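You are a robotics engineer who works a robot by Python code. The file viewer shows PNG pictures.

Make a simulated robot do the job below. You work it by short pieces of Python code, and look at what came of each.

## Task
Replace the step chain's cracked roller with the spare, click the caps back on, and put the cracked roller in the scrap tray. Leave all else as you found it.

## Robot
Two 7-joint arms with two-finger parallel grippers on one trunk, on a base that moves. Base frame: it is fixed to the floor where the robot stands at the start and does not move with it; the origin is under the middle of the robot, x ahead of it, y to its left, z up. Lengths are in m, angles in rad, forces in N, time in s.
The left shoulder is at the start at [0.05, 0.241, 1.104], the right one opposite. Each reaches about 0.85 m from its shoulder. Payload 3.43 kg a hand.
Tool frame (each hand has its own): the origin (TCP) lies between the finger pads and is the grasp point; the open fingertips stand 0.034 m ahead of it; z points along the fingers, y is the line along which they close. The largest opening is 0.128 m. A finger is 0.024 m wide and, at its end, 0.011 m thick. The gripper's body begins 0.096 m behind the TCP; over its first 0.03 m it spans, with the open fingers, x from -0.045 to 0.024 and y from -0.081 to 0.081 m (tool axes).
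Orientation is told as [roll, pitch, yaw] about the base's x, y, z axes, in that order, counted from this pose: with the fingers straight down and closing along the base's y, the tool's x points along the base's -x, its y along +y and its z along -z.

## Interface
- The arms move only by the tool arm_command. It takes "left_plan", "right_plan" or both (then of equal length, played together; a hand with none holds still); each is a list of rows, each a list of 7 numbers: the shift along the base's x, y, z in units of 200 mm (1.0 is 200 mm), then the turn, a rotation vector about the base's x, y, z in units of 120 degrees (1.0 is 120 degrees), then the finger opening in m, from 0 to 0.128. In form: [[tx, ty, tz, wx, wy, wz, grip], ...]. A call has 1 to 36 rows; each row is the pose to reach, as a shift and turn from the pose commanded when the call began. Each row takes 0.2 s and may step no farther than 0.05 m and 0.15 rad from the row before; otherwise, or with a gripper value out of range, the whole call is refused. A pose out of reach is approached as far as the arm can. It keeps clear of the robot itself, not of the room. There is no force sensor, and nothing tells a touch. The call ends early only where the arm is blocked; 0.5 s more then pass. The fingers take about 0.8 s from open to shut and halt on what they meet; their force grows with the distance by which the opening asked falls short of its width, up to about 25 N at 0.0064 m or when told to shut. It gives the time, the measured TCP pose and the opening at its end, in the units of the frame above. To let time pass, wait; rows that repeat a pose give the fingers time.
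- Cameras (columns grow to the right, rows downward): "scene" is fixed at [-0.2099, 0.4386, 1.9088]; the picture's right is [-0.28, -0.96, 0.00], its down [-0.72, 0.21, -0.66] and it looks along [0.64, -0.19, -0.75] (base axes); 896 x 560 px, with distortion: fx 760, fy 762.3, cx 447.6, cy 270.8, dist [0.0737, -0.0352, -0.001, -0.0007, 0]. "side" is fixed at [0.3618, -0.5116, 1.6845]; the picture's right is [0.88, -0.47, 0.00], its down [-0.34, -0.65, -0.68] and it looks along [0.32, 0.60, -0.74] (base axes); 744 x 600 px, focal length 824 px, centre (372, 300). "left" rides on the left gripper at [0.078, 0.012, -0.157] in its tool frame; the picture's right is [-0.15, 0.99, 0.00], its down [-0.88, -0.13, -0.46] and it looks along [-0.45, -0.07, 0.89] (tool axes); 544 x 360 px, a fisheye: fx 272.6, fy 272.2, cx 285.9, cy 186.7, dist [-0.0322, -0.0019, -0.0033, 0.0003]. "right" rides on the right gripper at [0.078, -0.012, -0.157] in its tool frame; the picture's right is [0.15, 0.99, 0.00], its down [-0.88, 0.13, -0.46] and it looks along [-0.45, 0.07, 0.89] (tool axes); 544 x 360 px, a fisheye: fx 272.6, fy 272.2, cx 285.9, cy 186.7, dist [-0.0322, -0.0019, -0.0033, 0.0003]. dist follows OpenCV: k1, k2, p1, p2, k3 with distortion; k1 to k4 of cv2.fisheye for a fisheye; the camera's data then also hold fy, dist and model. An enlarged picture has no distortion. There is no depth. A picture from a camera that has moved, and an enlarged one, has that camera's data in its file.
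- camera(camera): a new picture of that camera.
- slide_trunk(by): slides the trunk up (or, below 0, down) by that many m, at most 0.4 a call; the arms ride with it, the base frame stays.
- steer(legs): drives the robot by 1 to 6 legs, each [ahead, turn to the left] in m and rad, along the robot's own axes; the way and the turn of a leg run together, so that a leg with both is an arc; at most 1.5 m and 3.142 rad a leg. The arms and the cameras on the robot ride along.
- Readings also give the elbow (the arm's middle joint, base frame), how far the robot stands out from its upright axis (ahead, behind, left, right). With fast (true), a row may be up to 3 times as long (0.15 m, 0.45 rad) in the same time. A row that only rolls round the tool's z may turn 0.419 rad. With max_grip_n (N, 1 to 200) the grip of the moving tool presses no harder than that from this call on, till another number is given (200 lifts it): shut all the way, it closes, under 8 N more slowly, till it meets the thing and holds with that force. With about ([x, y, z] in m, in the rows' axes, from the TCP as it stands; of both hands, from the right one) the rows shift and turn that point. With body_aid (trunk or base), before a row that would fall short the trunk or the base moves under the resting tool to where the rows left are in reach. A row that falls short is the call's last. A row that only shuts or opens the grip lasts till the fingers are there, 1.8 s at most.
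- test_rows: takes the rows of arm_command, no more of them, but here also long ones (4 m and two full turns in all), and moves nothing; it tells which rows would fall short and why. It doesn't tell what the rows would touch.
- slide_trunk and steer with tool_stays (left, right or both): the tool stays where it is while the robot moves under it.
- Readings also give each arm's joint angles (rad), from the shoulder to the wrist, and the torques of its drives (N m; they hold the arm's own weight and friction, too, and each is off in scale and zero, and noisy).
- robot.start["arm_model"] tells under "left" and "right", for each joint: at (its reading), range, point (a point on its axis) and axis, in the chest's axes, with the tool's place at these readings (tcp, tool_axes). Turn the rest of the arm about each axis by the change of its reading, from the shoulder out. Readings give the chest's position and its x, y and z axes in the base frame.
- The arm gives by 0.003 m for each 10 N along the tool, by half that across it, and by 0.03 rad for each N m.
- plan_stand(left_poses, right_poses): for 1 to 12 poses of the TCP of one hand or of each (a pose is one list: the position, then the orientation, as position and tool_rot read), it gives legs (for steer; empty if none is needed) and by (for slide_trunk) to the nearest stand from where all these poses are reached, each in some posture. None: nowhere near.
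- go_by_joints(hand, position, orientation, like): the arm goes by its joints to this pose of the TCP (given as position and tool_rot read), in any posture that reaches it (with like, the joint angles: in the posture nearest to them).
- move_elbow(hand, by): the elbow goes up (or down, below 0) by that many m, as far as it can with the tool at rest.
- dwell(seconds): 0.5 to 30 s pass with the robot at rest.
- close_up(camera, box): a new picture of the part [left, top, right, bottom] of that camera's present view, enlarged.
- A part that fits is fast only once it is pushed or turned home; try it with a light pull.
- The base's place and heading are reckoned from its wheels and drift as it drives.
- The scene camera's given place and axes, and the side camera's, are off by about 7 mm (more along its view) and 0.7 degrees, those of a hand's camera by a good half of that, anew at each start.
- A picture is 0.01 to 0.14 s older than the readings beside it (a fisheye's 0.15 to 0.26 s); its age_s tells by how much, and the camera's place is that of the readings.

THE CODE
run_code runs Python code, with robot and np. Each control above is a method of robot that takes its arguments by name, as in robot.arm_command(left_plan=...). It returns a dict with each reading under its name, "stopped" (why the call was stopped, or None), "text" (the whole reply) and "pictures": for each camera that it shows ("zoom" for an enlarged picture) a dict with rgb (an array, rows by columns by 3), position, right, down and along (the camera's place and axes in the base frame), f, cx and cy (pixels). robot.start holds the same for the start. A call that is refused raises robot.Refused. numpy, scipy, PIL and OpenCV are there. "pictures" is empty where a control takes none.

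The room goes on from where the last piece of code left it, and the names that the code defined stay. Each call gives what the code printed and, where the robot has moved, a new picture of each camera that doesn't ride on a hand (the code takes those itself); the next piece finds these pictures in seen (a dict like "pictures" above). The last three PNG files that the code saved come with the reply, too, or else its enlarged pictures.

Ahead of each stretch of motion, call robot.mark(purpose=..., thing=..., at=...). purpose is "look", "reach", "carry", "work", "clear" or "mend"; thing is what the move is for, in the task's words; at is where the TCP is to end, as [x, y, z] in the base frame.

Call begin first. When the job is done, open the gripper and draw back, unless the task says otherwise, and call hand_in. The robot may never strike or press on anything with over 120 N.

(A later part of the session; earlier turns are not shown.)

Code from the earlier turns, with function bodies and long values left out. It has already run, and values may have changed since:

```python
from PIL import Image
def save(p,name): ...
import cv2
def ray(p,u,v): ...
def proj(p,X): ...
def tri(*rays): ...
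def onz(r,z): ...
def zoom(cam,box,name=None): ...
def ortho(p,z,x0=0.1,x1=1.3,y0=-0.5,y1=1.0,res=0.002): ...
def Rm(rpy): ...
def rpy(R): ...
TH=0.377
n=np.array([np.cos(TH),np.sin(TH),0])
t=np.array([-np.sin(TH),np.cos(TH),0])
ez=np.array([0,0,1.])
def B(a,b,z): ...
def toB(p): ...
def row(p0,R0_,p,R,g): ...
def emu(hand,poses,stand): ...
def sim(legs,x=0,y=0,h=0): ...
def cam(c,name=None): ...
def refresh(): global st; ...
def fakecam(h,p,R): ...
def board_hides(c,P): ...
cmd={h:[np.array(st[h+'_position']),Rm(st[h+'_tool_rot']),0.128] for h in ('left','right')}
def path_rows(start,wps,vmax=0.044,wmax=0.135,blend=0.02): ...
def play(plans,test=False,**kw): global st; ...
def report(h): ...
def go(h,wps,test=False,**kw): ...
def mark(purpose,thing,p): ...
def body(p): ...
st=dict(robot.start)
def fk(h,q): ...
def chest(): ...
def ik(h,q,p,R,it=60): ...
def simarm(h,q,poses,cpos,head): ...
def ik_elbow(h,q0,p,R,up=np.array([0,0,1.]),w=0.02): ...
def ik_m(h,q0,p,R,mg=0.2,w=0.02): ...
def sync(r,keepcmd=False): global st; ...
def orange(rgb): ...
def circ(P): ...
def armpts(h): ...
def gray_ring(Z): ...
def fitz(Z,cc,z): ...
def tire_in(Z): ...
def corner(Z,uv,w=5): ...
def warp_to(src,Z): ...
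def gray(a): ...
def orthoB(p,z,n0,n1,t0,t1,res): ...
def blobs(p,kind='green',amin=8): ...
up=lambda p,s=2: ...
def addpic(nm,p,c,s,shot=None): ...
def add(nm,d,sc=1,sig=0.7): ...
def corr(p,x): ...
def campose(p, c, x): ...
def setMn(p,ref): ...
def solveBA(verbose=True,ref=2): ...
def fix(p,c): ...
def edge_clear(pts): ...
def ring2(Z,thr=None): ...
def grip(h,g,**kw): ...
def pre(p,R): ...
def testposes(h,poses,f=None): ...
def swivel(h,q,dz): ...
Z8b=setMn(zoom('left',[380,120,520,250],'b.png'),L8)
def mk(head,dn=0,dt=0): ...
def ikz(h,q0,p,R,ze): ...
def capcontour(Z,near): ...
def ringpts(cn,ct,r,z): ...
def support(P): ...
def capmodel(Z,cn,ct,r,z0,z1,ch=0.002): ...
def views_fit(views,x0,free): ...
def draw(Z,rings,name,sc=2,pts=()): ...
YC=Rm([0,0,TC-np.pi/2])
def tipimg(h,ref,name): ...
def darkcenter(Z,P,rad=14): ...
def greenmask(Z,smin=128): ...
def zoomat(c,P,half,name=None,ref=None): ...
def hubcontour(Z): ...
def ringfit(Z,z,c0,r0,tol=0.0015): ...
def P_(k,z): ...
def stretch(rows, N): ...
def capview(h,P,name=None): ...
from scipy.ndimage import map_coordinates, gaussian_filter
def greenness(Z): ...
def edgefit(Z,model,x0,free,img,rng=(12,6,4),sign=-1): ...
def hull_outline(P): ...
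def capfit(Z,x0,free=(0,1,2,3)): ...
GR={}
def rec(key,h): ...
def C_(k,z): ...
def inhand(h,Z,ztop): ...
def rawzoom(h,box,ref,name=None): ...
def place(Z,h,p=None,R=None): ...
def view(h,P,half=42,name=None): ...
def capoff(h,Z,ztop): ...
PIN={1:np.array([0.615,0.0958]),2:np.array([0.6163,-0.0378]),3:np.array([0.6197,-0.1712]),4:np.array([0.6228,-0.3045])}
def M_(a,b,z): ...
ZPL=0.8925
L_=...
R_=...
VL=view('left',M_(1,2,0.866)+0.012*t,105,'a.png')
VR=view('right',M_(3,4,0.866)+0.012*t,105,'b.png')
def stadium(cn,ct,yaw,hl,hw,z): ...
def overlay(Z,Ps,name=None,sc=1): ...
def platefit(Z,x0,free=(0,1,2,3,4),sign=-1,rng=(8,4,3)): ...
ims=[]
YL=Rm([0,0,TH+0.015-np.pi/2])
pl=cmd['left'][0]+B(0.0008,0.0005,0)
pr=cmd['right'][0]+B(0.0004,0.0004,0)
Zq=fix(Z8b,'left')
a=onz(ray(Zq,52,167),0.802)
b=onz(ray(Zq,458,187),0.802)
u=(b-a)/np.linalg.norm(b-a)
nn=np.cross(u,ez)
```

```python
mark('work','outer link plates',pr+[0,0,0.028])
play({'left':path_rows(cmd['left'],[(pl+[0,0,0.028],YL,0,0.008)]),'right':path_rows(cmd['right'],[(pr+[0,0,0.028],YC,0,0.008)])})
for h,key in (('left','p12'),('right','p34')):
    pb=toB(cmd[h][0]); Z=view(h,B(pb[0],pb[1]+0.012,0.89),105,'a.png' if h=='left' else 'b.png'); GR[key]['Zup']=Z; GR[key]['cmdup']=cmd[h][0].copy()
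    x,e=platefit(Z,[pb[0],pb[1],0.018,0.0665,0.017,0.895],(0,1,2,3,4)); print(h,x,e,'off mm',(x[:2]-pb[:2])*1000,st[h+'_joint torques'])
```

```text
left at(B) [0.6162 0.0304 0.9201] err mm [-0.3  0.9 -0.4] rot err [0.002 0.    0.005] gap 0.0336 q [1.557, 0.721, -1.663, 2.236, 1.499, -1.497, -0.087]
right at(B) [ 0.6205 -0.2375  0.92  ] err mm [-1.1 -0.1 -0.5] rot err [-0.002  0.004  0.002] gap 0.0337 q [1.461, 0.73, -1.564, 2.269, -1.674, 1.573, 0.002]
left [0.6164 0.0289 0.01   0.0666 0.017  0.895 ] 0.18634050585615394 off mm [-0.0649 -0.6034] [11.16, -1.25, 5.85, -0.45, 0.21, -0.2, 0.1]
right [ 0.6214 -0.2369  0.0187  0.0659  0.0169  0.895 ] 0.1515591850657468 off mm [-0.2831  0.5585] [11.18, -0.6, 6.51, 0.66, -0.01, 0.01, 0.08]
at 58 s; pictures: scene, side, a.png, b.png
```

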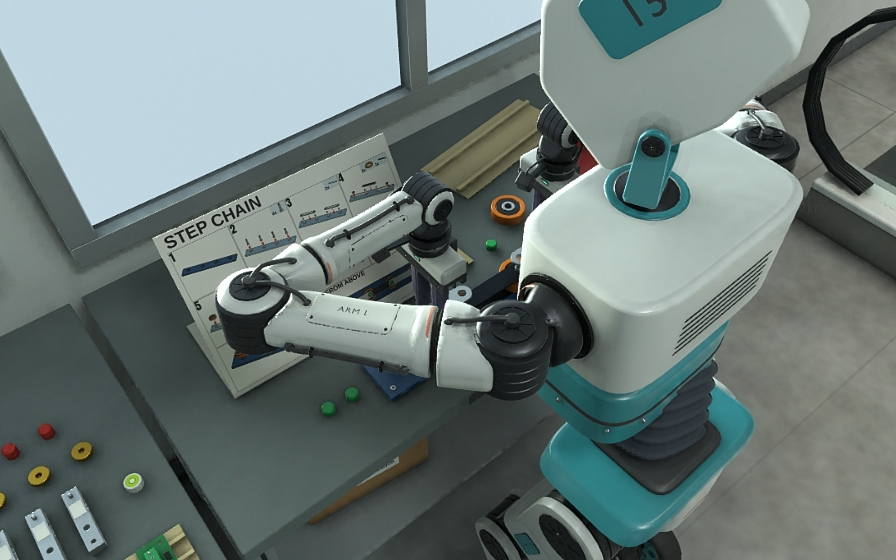

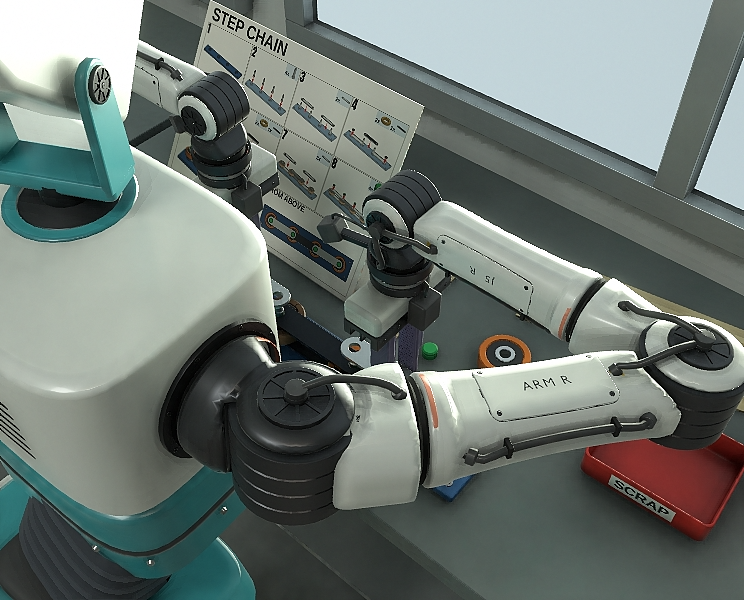

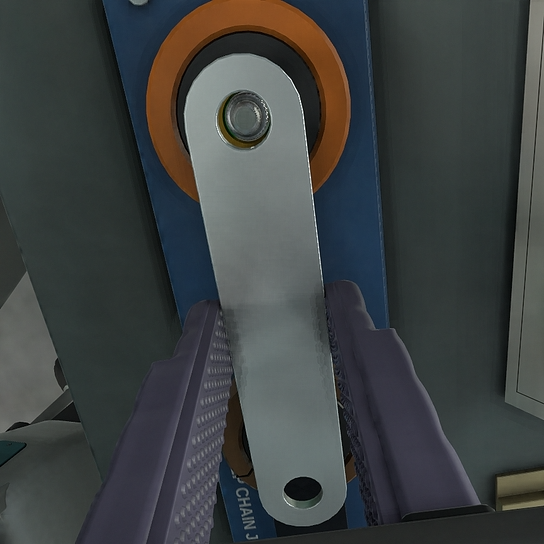

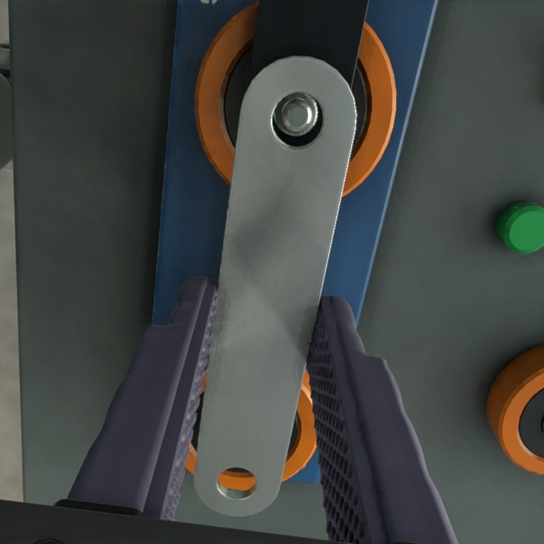

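```python
YR=Rm([0,0,TH+0.178-np.pi])
def SL(s,z): v=np.array([0.868,-0.2555])+0.062*np.array([0.985,0.173])+s*np.array([0.1775,-0.984]); return B(v[0],v[1],z)
def Ry_(a): return Rm([0,0,TH+a])
LSB=B(0.615,0.20,0.93)
L_=path_rows(cmd['left'],[(LSB,YL,0,0.03)])
R_=path_rows(cmd['right'],[(B(0.68,-0.26,0.935),Ry_(0.018-np.pi/2-0.2),0),(SL(0.095,0.90)-0.015*n,YR,0),(SL(0.095,0.875),YR,0,0.025),(SL(0.095,0.856),YR,0,0.014)])
print(len(L_),len(R_),play({'left':L_,'right':R_},test=True))
mark('carry','outer link plates',SL(0.095,0.8425)); play({'left':L_,'right':R_})
Z=view('right',SL(0.095,0.82),120,'a.png'); zoom('side',[500,230,744,430],'b.png')
```

```text
7 14 every row is in reach
left at(B) [0.6151 0.1993 0.9297] err mm [ 0.1 -0.7 -0.3] rot err [0.002 0.001 0.002] gap 0.0336 q [1.559, 1.309, -1.628, 2.264, 1.524, -1.52, -0.651]
right at(B) [ 0.9451 -0.3384  0.8552] err mm [-0.8 -0.1 -0.8] rot err [-0.    -0.003 -0.002] gap 0.0337 q [1.4, 0.298, -1.518, 0.572, -1.663, 1.433, 0.154]
at 62 s; pictures: scene, side, a.png, b.png
```

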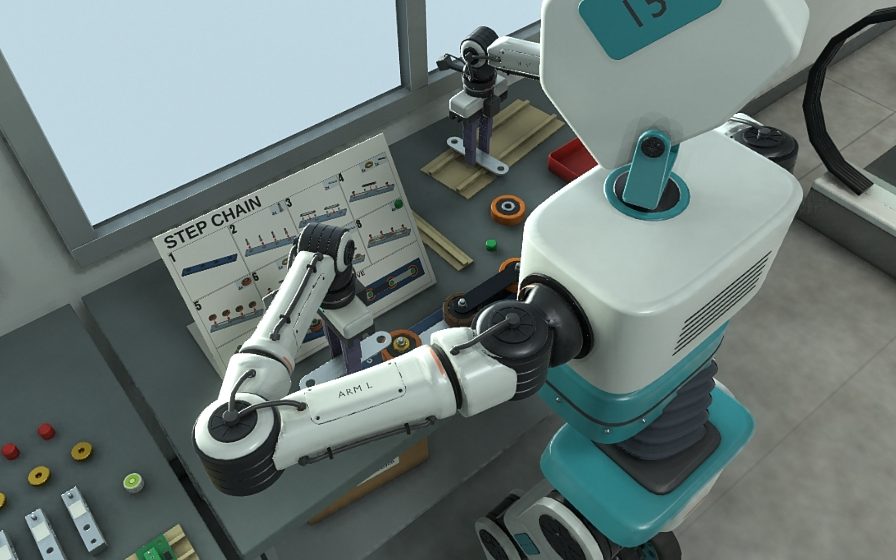

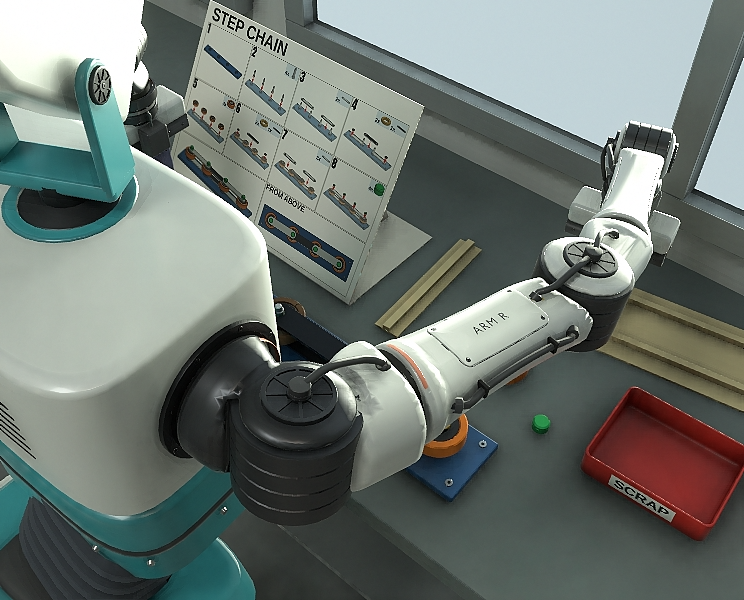

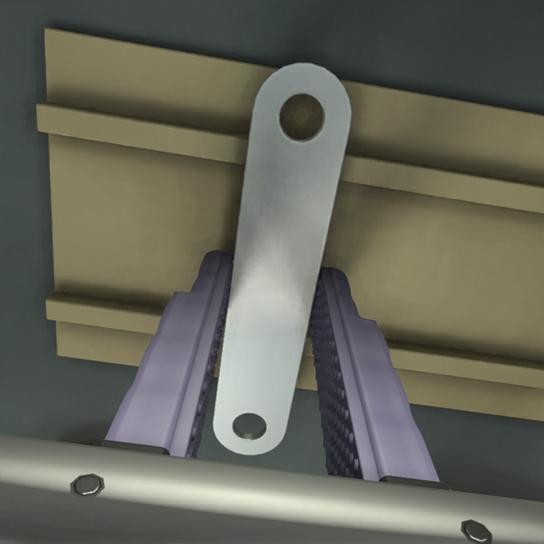

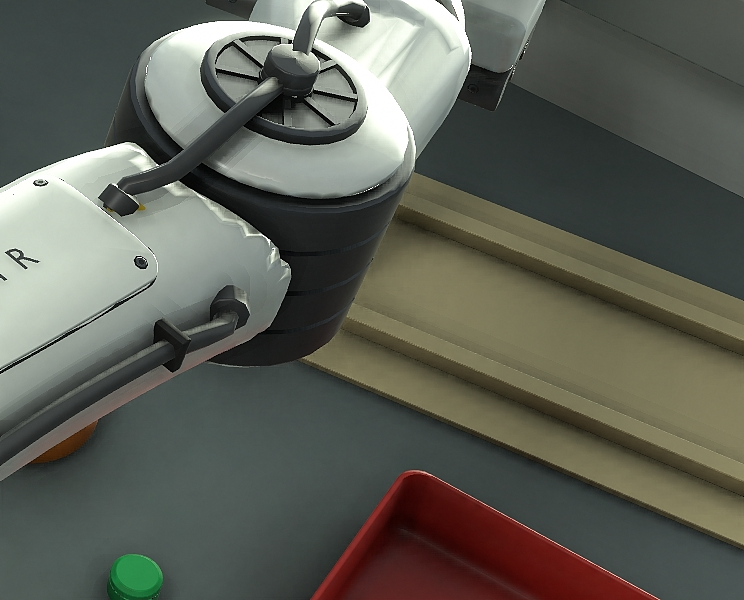

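```python
a=onz(ray(Z,44,29),0.802); b=onz(ray(Z,57,355),0.802); print(toB(a),toB(b),np.linalg.norm(a-b)); u=(a-b)/np.linalg.norm(a-b); nn=np.cross(u,ez)
for uv in [(36,104),(38,131),(45,299),(47,318)]:
    o,d=ray(Z,*uv); X=o+d*((a-o)@nn)/(d@nn); print(uv,round((X-b)@u,4),round(X[2],4))
print('TCP along',(cmd['right'][0]-b)@u)
pb=toB(cmd['right'][0]); xa,e=platefit(Z,[pb[0],pb[1],0.178-np.pi/2,0.0659,0.0169,pb[2]-0.0255],(0,1,2)); print(xa,e,(xa[:2]-pb[:2])*1000)
mark('carry','outer link plate',SL(0.095,0.8425))
go('right',[(SL(0.095,0.8425),YR,0,0.007)]); print(st['right_joint torques']); rec('slot34','right')
Z=view('right',SL(0.095,0.82),120,'a.png')
pb=toB(cmd['right'][0]); xb,e=platefit(Z,[pb[0],pb[1],0.178-np.pi/2,0.0659,0.0169,pb[2]-0.0255],(0,1,2,3)); print(xb,e,(xb[:2]-pb[:2])*1000)
Zs_=zoom('scene',[420,110,540,200],'b.png')
```

```text
[ 1.0067 -0.2293  0.802 ] [ 0.8695 -0.2539  0.802 ] 0.13943288010829014
(36, 104) 0.1147 0.812
(38, 131) 0.1051 0.8114
(45, 299) 0.0352 0.8126
(47, 318) 0.0252 0.8115
TCP along 0.06035582649849459
[ 0.9463 -0.3378 -1.391   0.0659  0.0169  0.8305] 0.4728109403205263 [0.3704 0.4393]
right at(B) [ 0.9468 -0.3383  0.8438] err mm [ 0.9 -0.1  1.3] rot err [ 0.001 -0.003 -0.002] gap 0.0337 q [1.384, 0.272, -1.518, 0.518, -1.663, 1.414, 0.126]
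[16.98, -0.62, 3.46, 0.14, 0.07, 0.02, 0.05]
[ 0.9463 -0.3378 -1.391   0.0658  0.0169  0.817 ] 0.4410096250563673 [0.4141 0.4727]
at 62 s; pictures: scene, side, a.png, b.png
```

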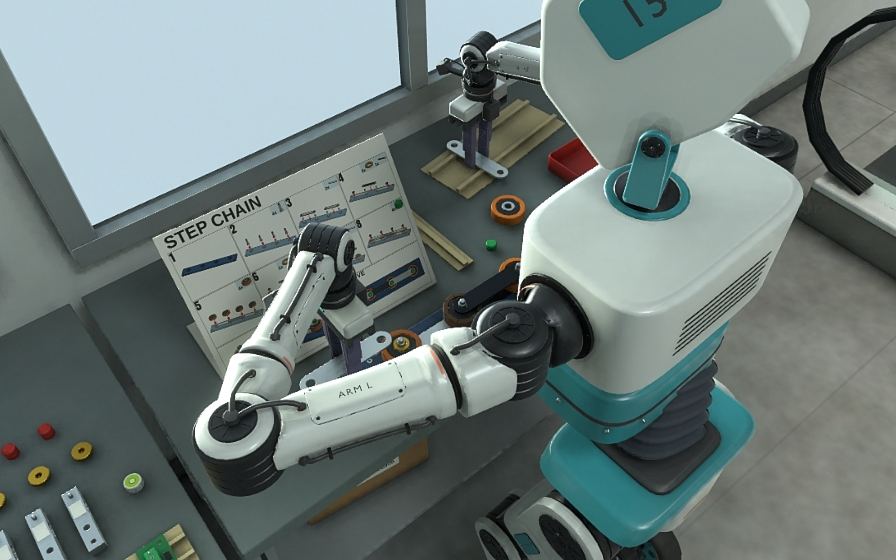

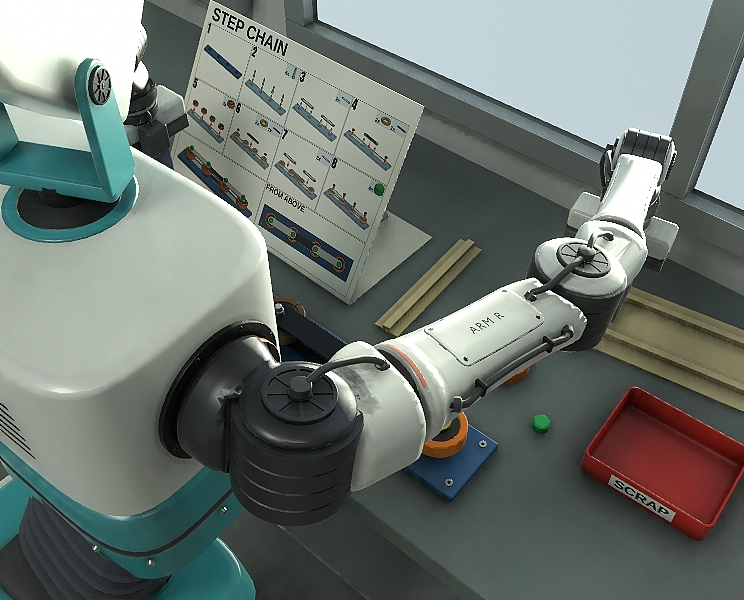

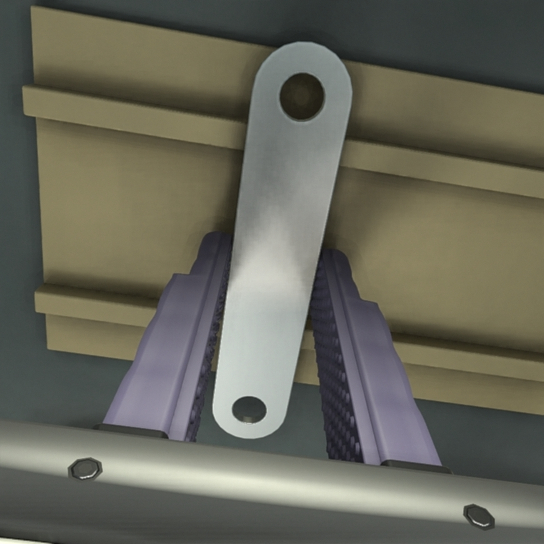

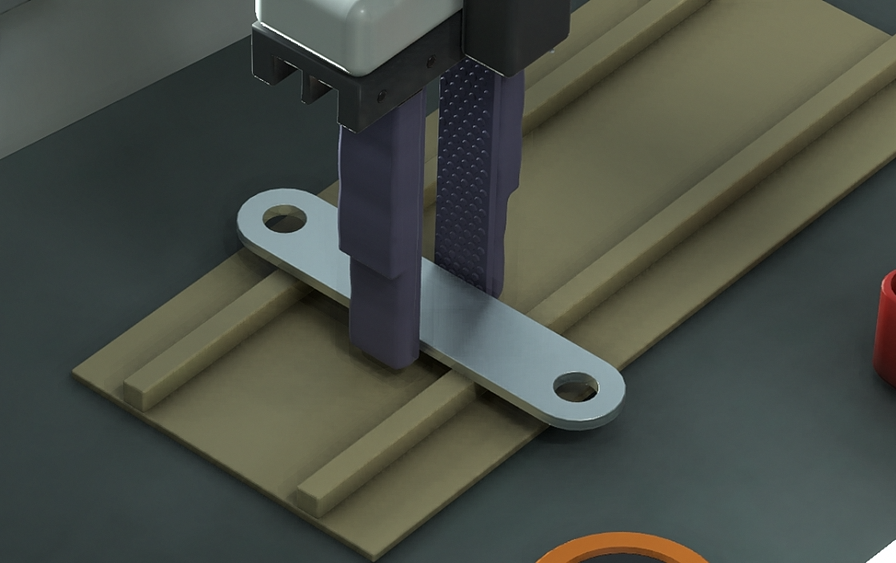

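```python
mark('clear','outer link plate',SL(0.095,0.88))
grip('right',0.052)
Z=view('right',SL(0.095,0.82),120); pb=toB(cmd['right'][0])
for zz in (0.817,0.815): print(platefit(Z,[pb[0],pb[1],0.178-np.pi/2,0.0659,0.0169,zz],(0,1,2,3)))
GR['slot34']['x']=platefit(Z,[pb[0],pb[1],0.178-np.pi/2,0.0659,0.0169,0.817],(0,1,2,3))[0]
PIN[2]=np.array([0.6172,-0.0378]); ZBK=0.8875
R_=path_rows(cmd['right'],[(SL(0.095,0.875),YR,0.052,0.03),(SL(0.095,0.91)-0.04*n,Ry_(0.178-np.pi+0.1),0.054),(M_(2,3,0.935)+B(0.025,-0.02,0),YC,0.054),(M_(2,3,0.915),YC,0.054,0.025),(M_(2,3,ZBK),YC,0.054,0.014)])
print(len(R_),play({'right':R_},test=True))
mark('reach','inner link plate',M_(2,3,ZBK)); play({'right':R_})
VB=view('right',M_(2,3,0.862)+0.012*t,105,'a.png'); VB2=view('right',P_(2,0.865),35,'b.png');  VB3=view('right',P_(3,0.865),30,'c.png')
```

```text
right at(B) [ 0.9465 -0.3375  0.8419] err mm [ 0.6  0.7 -0.6] rot err [ 0.    -0.001 -0.   ] gap 0.0516 q [1.381, 0.271, -1.518, 0.515, -1.663, 1.412, 0.124]
(array([ 0.9455, -0.3385, -1.3915,  0.0668,  0.0169,  0.817 ]), 0.20616569039911314)
(array([ 0.9446, -0.3388, -1.3918,  0.0678,  0.0169,  0.815 ]), 0.20112333736972338)
17 every row is in reach
right at(B) [ 0.6179 -0.1048  0.8882] err mm [-0.5 -0.3  0.7] rot err [0.004 0.002 0.002] gap 0.0539 q [1.428, 0.264, -1.635, 1.972, -1.738, 1.525, 0.182]
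at 67 s; pictures: scene, side, a.png, b.png, c.png
```

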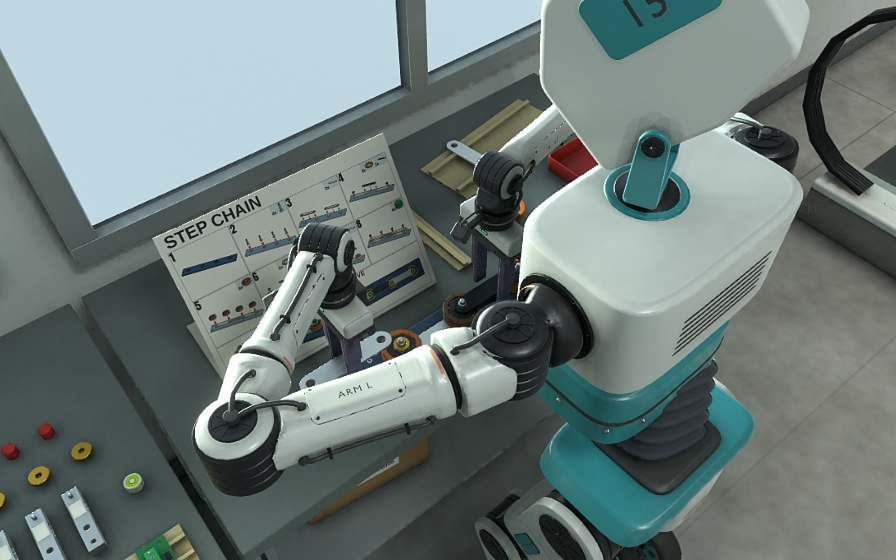

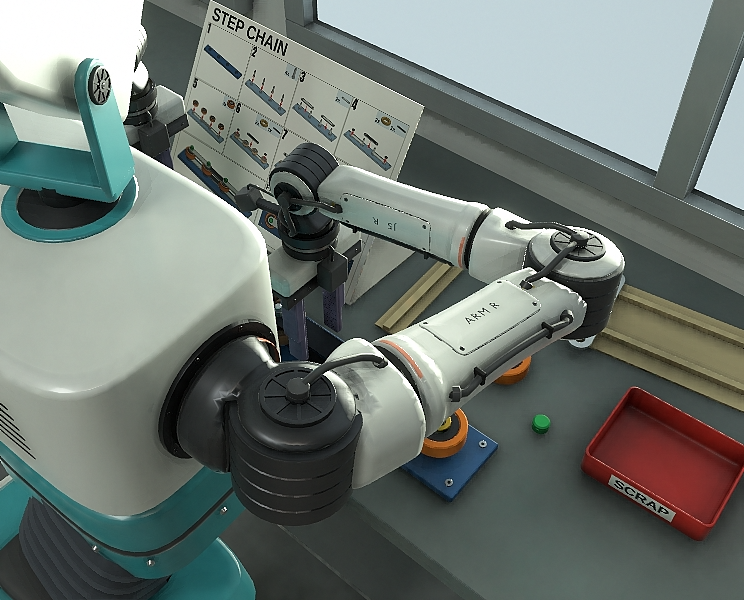

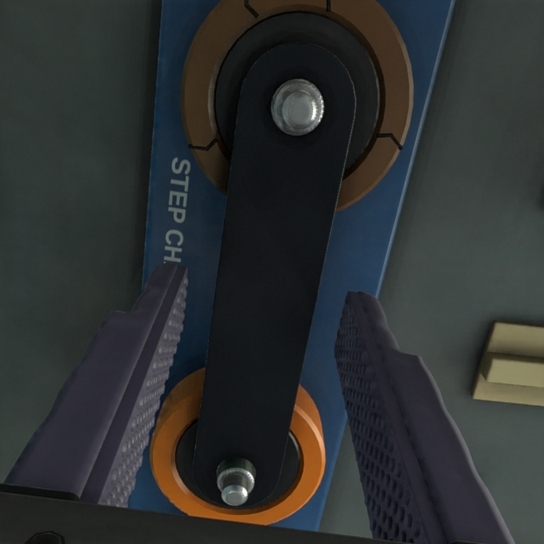

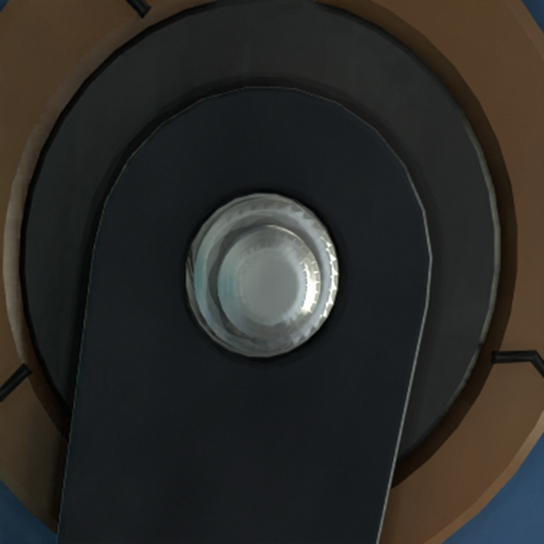

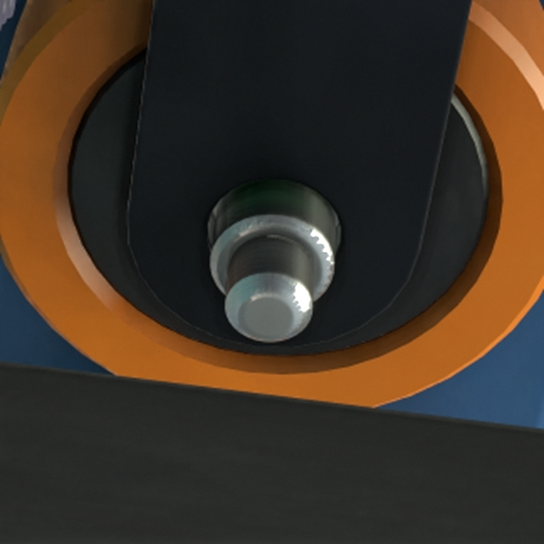

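```python
def circfit(Z,x0,z,free=(0,1,2),sign=-1,rng=(10,5,3),img=None):
    img=gaussian_filter(gray(Z['rgb']).astype(float),1.0) if img is None else img
    return edgefit(Z,lambda x:proj(Z,ringpts(x[0],x[1],x[2],z)),x0,list(free),img,rng=rng,sign=sign)
p0=toB(onz(ray(VB2,262,275),0.865)); print(p0,toB(onz(ray(VB2,272,279),0.8785)))
x2,e=circfit(VB2,[p0[0],p0[1],0.0072],0.865); print('pin2',x2,e)
print('pin3 top',[toB(onz(ray(VB3,267,315),z)) for z in (0.876,0.878,0.880)],'shoulder',[toB(onz(ray(VB3,272,258),z)) for z in (0.865,0.867)])
def blackfit(Z,x0,free=(0,1,2)):
    a=np.asarray(Z['rgb']).astype(float); img=gaussian_filter(np.log(a.sum(2)+10),0.8)
    return edgefit(Z,lambda x:proj(Z,stadium(*x)),x0,list(free),img,rng=(6,3,2),sign=1)
pb=toB(cmd['right'][0]); x,e=blackfit(VB,[pb[0],pb[1],0.018,0.0664,0.017,0.862]); print(x,e,(x[:2]-pb[:2])*1000)
overlay(VB,[stadium(*x),ringpts(x2[0],x2[1],x2[2],0.865)[::3]],'a.png',2);
```

```text
[ 0.6163 -0.0366  0.865 ] [ 0.6165 -0.0357  0.8785]
pin2 [ 0.6163 -0.0368  0.0074] 0.2380889979006697
pin3 top [array([ 0.6192, -0.1691,  0.876 ]), array([ 0.619 , -0.1674,  0.878 ]), array([ 0.6188, -0.1657,  0.88  ])] shoulder [array([ 0.6193, -0.1703,  0.865 ]), array([ 0.6192, -0.1687,  0.867 ])]
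[ 0.6173 -0.1038  0.023   0.0664  0.017   0.862 ] 0.3027244340878491 [-1.1364  0.7425]
at 67 s; pictures: a.png
```

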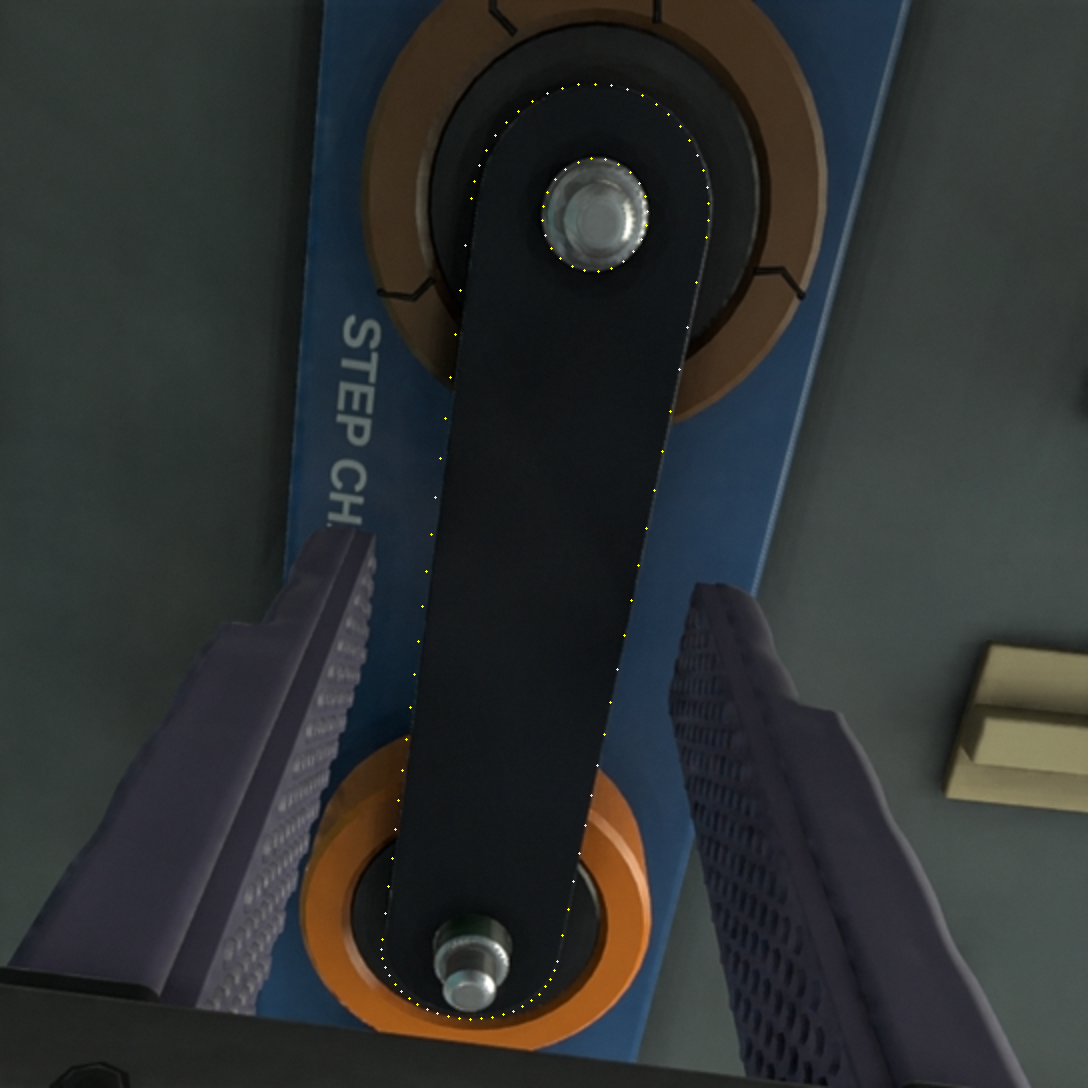

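```python
YB=Ry_(0.021-np.pi/2); pr=B(0.6178,-0.1038,ZBK)
mark('reach','inner link plate',pr)
play({'right':[(pr,YB,0.054),(pr,YB,0.0)]}); rec('p23','right')
Z=view('right',M_(2,3,0.862)+0.012*t,105); GR['p23']['Z']=Z; pb=toB(pr); x,e=blackfit(Z,[pb[0],pb[1],0.021,0.0664,0.0165,0.862],(0,1,2,4)); print(x,e,(x[:2]-pb[:2])*1000); GR['p23']['x']=x
if 0.028<st['right_finger_gap']<0.036:
    mark('work','inner link plate',pr+[0,0,0.032])
    go('right',[(pr+[0,0,0.032],YB,0,0.008)])
    Z=view('right',M_(2,3,0.89)+0.012*t,105,'a.png'); GR['p23']['Zup']=Z; GR['p23']['cmdup']=cmd['right'][0].copy(); print(st['right_joint torques'])
    pb=toB(cmd['right'][0]); x,e=blackfit(Z,[pb[0],pb[1],0.021,0.0664,0.0165,0.894],(0,1,2,4)); print(x,e,(x[:2]-pb[:2])*1000)
```

```text
right at(B) [ 0.6185 -0.1039  0.8877] err mm [ 0.7 -0.1  0.2] rot err [ 0.004  0.002 -0.001] gap 0.0337 q [1.428, 0.26, -1.635, 1.972, -1.738, 1.525, 0.185]
[ 0.6173 -0.1044  0.025   0.0664  0.0166  0.862 ] 0.2983831035088211 [-0.4823 -0.567 ]
right at(B) [ 0.617  -0.1041  0.9212] err mm [-0.8 -0.3  1.7] rot err [ 0.004  0.    -0.001] gap 0.0337 q [1.478, 0.26, -1.578, 1.991, -1.667, 1.573, 0.195]
[12.52, -1.13, 7.04, 0.44, -0.04, -0.02, 0.11]
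[ 0.6173 -0.1033  0.0259  0.0664  0.0165  0.894 ] 0.2659289469569127 [-0.4567  0.482 ]
at 70 s; pictures: scene, side, a.png
```

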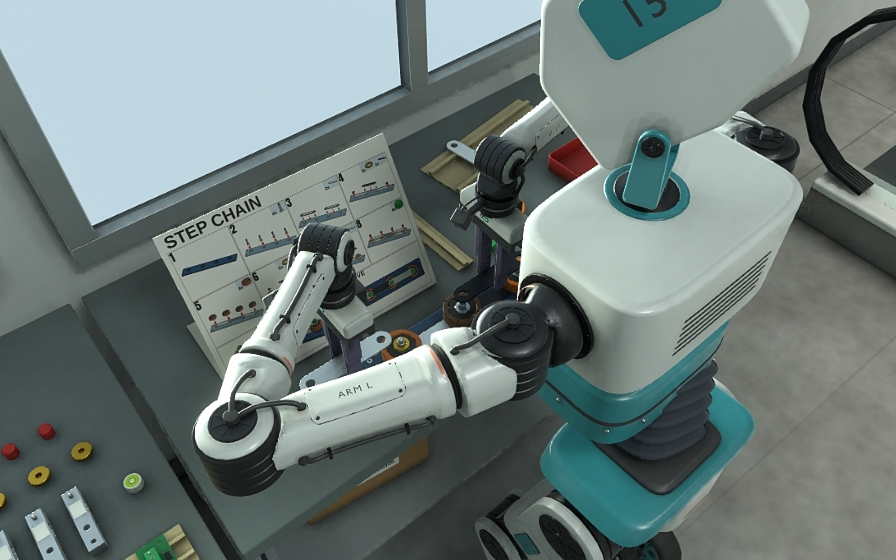

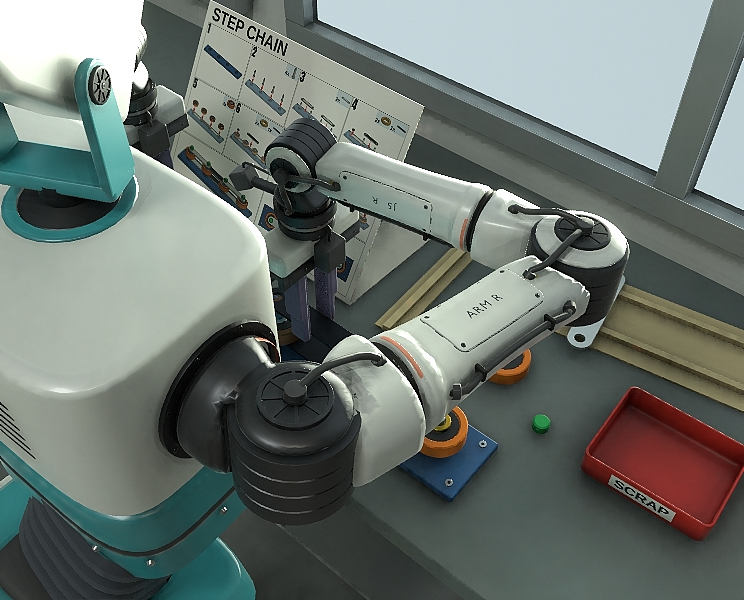

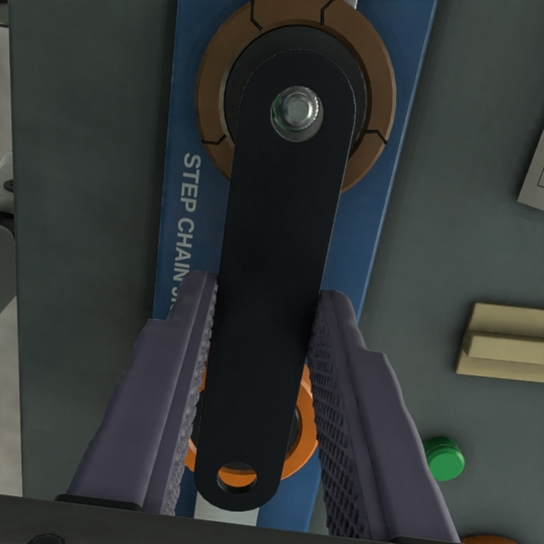

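```python
def board_dist(P):
    q=toB(P); a=np.array([0.727,0.80]); b=np.array([0.88,1.067]); v=np.array([q[0],q[2]])-a; d=b-a
    s=np.clip(v@d/(d@d),0,1); return np.sqrt(np.linalg.norm(v-s*d)**2+max(0,-0.066-q[1],q[1]-0.357)**2)
HANDPTS=[[0.107,y,z] for y in(-0.035,0.035) for z in (-0.14,-0.19)]+[[x,y,z] for x in (-0.045,0.024) for y in (-0.103,0.103) for z in (-0.096,-0.15)]+[[x,0,0.03] for x in (-0.084,0.084)]+[[0,y,0.034] for y in (-0.065,0.065)]+[[-0.07,0,-0.11],[0,0,-0.236]]
def clear(rows): return round(min(board_dist(q[0]+q[1]@np.array(v)) for q in rows for v in HANDPTS),3)
ZSL=0.8432
R_=path_rows(cmd['right'],[(B(0.67,-0.19,0.935),Ry_(0.02-np.pi/2-0.25),0),(SL(0.03,0.90)-0.02*n,YR,0),(SL(0.03,0.872),YR,0,0.025),(SL(0.03,0.855),YR,0,0.014),(SL(0.03,ZSL),YR,0,0.008)])
print(len(R_),clear(R_),play({'right':R_},test=True))
mark('carry','inner link plate',SL(0.03,ZSL)); play({'right':R_}); rec('slot23','right'); print(st['right_joint torques'])
Z=view('right',SL(0.03,0.82),120,'a.png'); Zs_=zoom('scene',[400,110,520,200],'b.png')
pb=toB(cmd['right'][0]); print(blackfit(Z,[pb[0],pb[1],0.178-np.pi/2,0.0664,0.0165,0.8177],(0,1,2,3,4)))
```

```text
16 0.071 every row is in reach
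right at(B) [ 0.9327 -0.2743  0.8442] err mm [-1.7 -0.   1. ] rot err [-0.002 -0.002 -0.001] gap 0.0337 q [1.381, 0.209, -1.525, 0.614, -1.684, 1.422, 0.288]
[16.84, -0.05, 3.82, 0.23, 0.07, -0.28, 0.03]
(array([ 0.9348, -0.2738, -1.3903,  0.0658,  0.0168,  0.8177]), 0.14297709078799709)
at 73 s; pictures: scene, side, a.png, b.png
```

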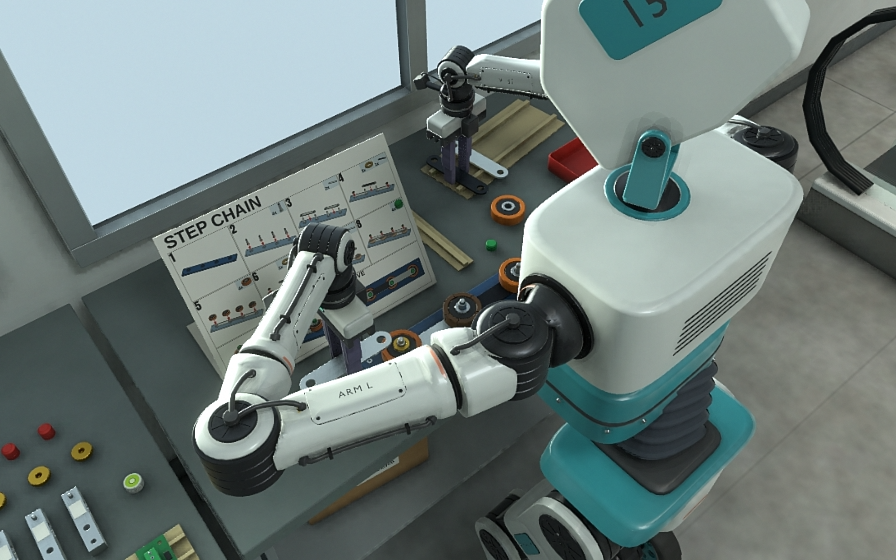

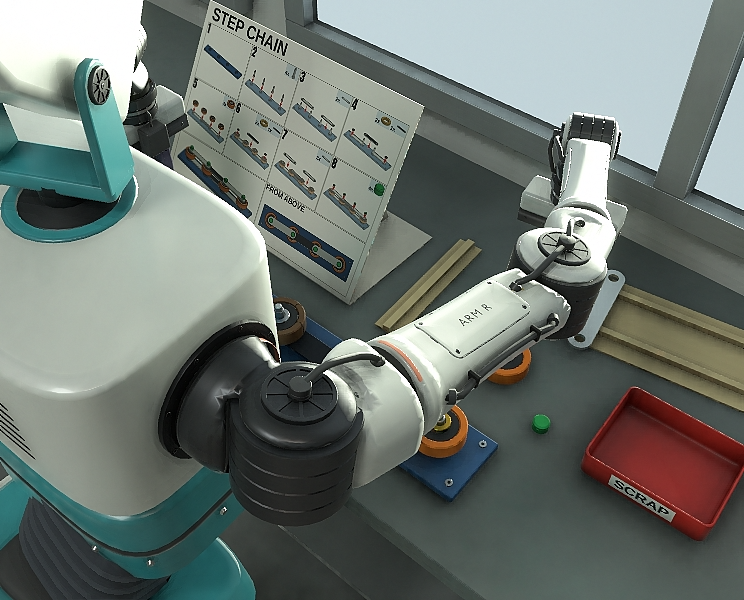

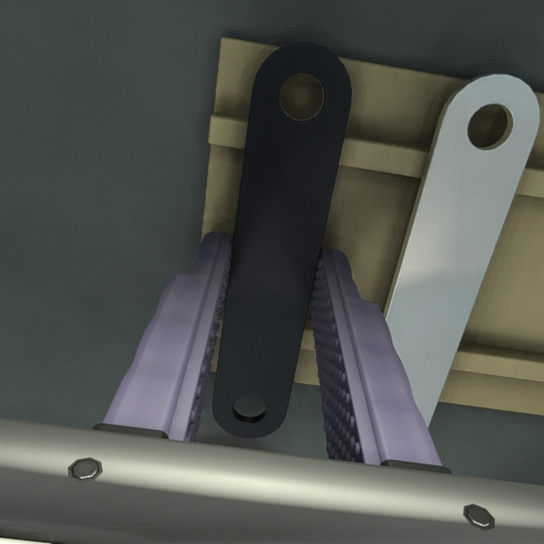

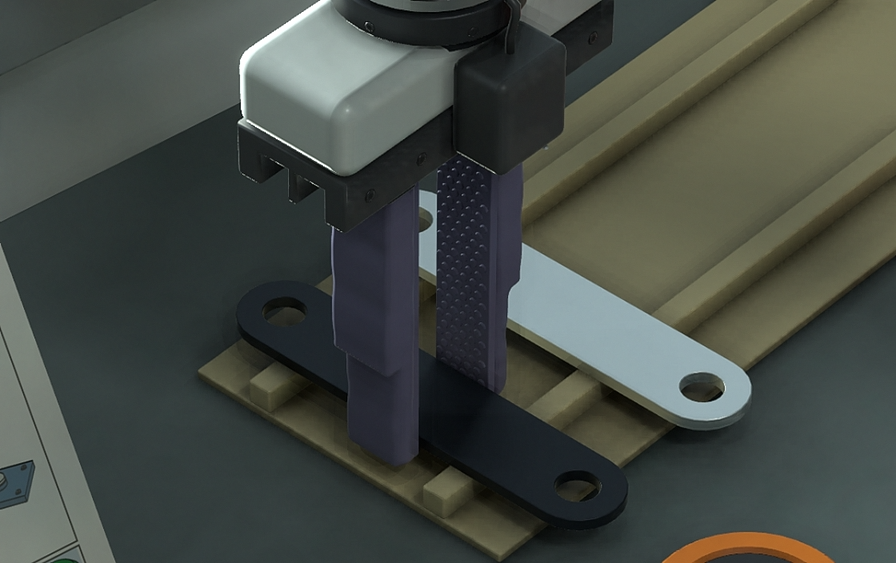

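```python
mark('clear','inner link plate',SL(0.03,0.88))
grip('right',0.052)
Z=view('right',SL(0.03,0.82),120); pb=toB(cmd['right'][0]); GR['slot23']['x']=blackfit(Z,[pb[0],pb[1],0.178-np.pi/2,0.0664,0.0168,0.817],(0,1,2,3))[0]; print(GR['slot23']['x'])
PIN[2]=np.array([0.6165,-0.037]); ZRO=0.8712
R_=path_rows(cmd['right'],[(SL(0.03,0.875),YR,0.052,0.03),(SL(0.03,0.915)-0.04*n,Ry_(0.178-np.pi+0.1),0.06),(B(0.68,-0.16,0.94),Ry_(0.02-np.pi/2-0.35),0.092),(P_(2,0.935)+B(0.005,-0.02,0),YC,0.094),(P_(2,0.91),YC,0.094,0.028),(P_(2,ZRO),YC,0.094,0.018)])
print(len(R_),clear(R_),play({'right':R_},test=True))
mark('reach','cracked roller',P_(2,ZRO)); play({'right':R_}); print(toB(st['right_elbow']))
VC=view('right',P_(2,0.856),80,'a.png'); VC2=view('right',P_(2,0.865),30,'b.png')
```

```text
right at(B) [ 0.9334 -0.2743  0.8418] err mm [-1.   0.  -1.4] rot err [ 0.    -0.002 -0.001] gap 0.0516 q [1.377, 0.208, -1.525, 0.611, -1.684, 1.419, 0.286]
[ 0.9334 -0.2745 -1.3903  0.0674  0.0168  0.817 ]
17 0.048 every row is in reach
right at(B) [ 0.6161 -0.0385  0.8725] err mm [-0.4 -1.5  1.3] rot err [ 0.001 -0.003 -0.006] gap 0.0941 q [1.424, 0.035, -1.67, 1.758, -1.737, 1.497, 0.208]
[ 0.6605 -0.3336  1.1309]
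at 78 s; pictures: scene, side, a.png, b.png
```

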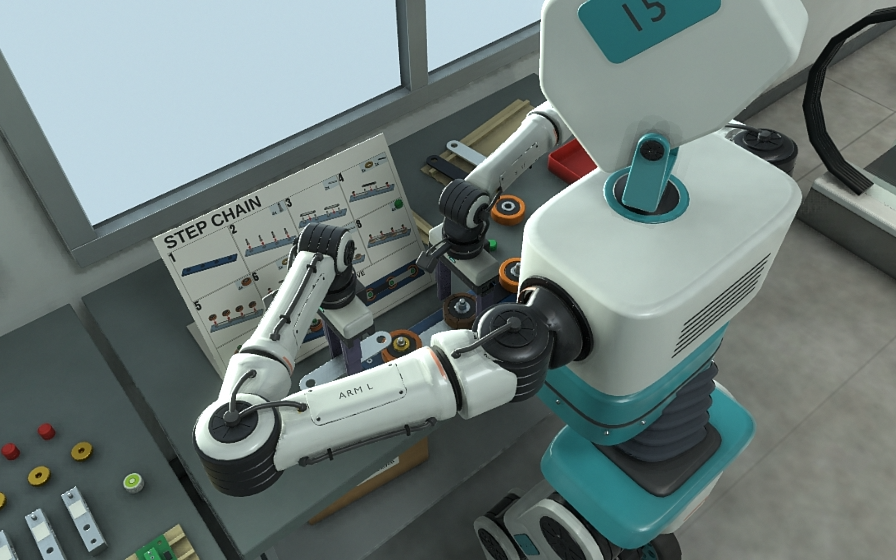

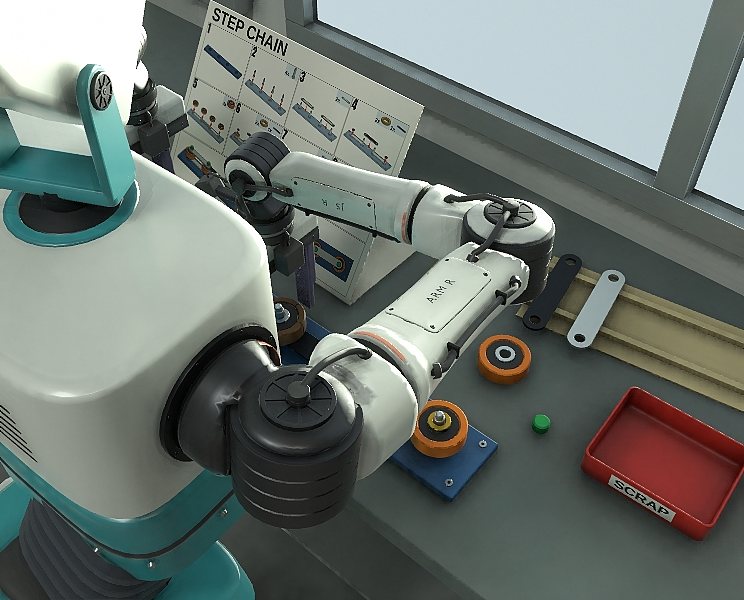

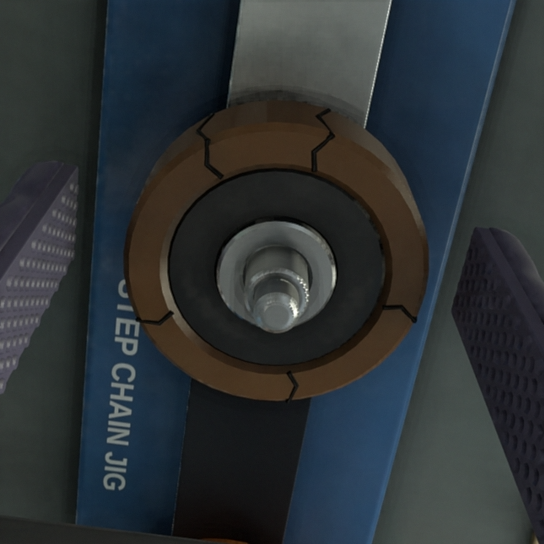

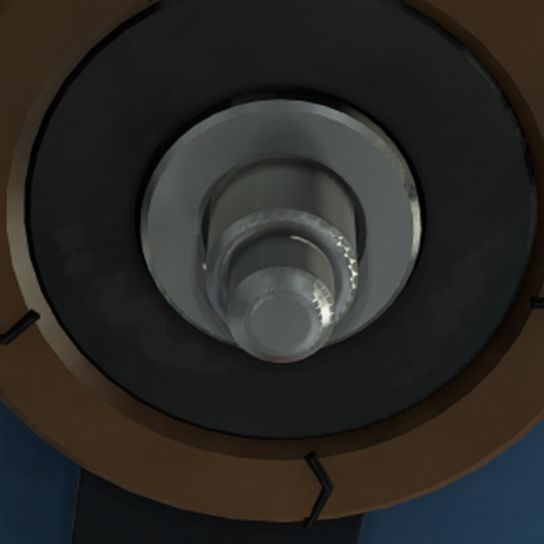

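```python
for z in (0.854,0.856,0.858):
    p0=toB(onz(ray(VC2,281,232),z)); x,e=circfit(VC2,[p0[0],p0[1],0.0133],z); print(z,x,e)
print('pin top',[toB(onz(ray(VC2,279,324),z)) for z in (0.874,0.876,0.878)])
p0=toB(onz(ray(VC2,281,232),0.856)); x,e=circfit(VC2,[p0[0],p0[1],0.0133],0.856); print('off',(x[:2]-toB(cmd['right'][0])[:2])*1000)
overlay(VC2,[ringpts(*x,0.856)],'a.png');
```

```text
0.854 [ 0.6176 -0.0377  0.0135] 0.1682152251412282
0.856 [ 0.6174 -0.0368  0.0133] 0.17765066642076963
0.858 [ 0.6173 -0.0358  0.0132] 0.19803646109758777
pin top [array([ 0.6175, -0.0373,  0.874 ]), array([ 0.6173, -0.0363,  0.876 ]), array([ 0.6171, -0.0352,  0.878 ])]
off [0.949  0.2205]
at 78 s; pictures: a.png
```

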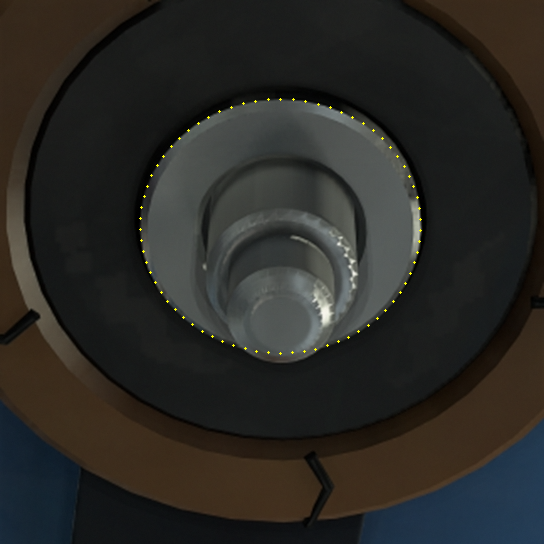

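```python
pr=cmd['right'][0]+B(0.0008,0.0002,0)
mark('reach','cracked roller',pr)
play({'right':[(pr,YC,0.094),(pr,YC,0.0)]}); rec('old','right'); print(st['right_joint torques'])
Z=view('right',P_(2,0.865),30); GR['old']['Z']=Z; pb=toB(pr)
x,e=circfit(Z,[pb[0],pb[1],0.0133],0.856); print(x,e,(x[:2]-pb[:2])*1000); GR['old']['x']=x; GR['old']['wide']=view('right',P_(2,0.856),110)
if 0.066<st['right_finger_gap']<0.072:
    mark('work','cracked roller',pr+[0,0,0.056])
    go('right',[(pr+[0,0,0.056],YC,0,0.011)]); print(st['right_joint torques']); rec('oldup','right')
    Z=view('right',P_(2,0.88),110,'a.png'); GR['oldup']['Z']=Z
    Z=view('right',P_(2,0.912),30,'b.png'); x,e=circfit(Z,[pb[0],pb[1],0.0133],0.912); print(x,e,(x[:2]-pb[:2])*1000); GR['oldup']['x']=x
    GR['oldup']['S']=zoom('scene',[425,255,505,335],'c.png'); GR['oldup']['D']=zoom('side',[250,260,330,350])
```

```text
right at(B) [ 0.6163 -0.0368  0.8714] err mm [-1.   0.   0.2] rot err [ 0.    -0.002  0.001] gap 0.0695 q [1.424, 0.033, -1.67, 1.754, -1.735, 1.496, 0.197]
[11.97, -0.92, 6.91, 0.68, -0.01, -0.08, 0.12]
[ 0.6171 -0.0375  0.0135] 0.21570538341659024 [-0.2003 -0.717 ]
right at(B) [ 0.6154 -0.0342  0.9274] err mm [-1.9  2.6  0.2] rot err [ 0.    -0.003  0.001] gap 0.0695 q [1.513, 0.035, -1.573, 1.78, -1.632, 1.58, 0.208]
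[12.64, -1.07, 7.56, -0.26, 0.0, -0.03, 0.05]
[ 0.6171 -0.0374  0.0134] 0.6306806215871639 [-0.2227 -0.6395]
at 81 s; pictures: scene, side, a.png, b.png, c.png
```

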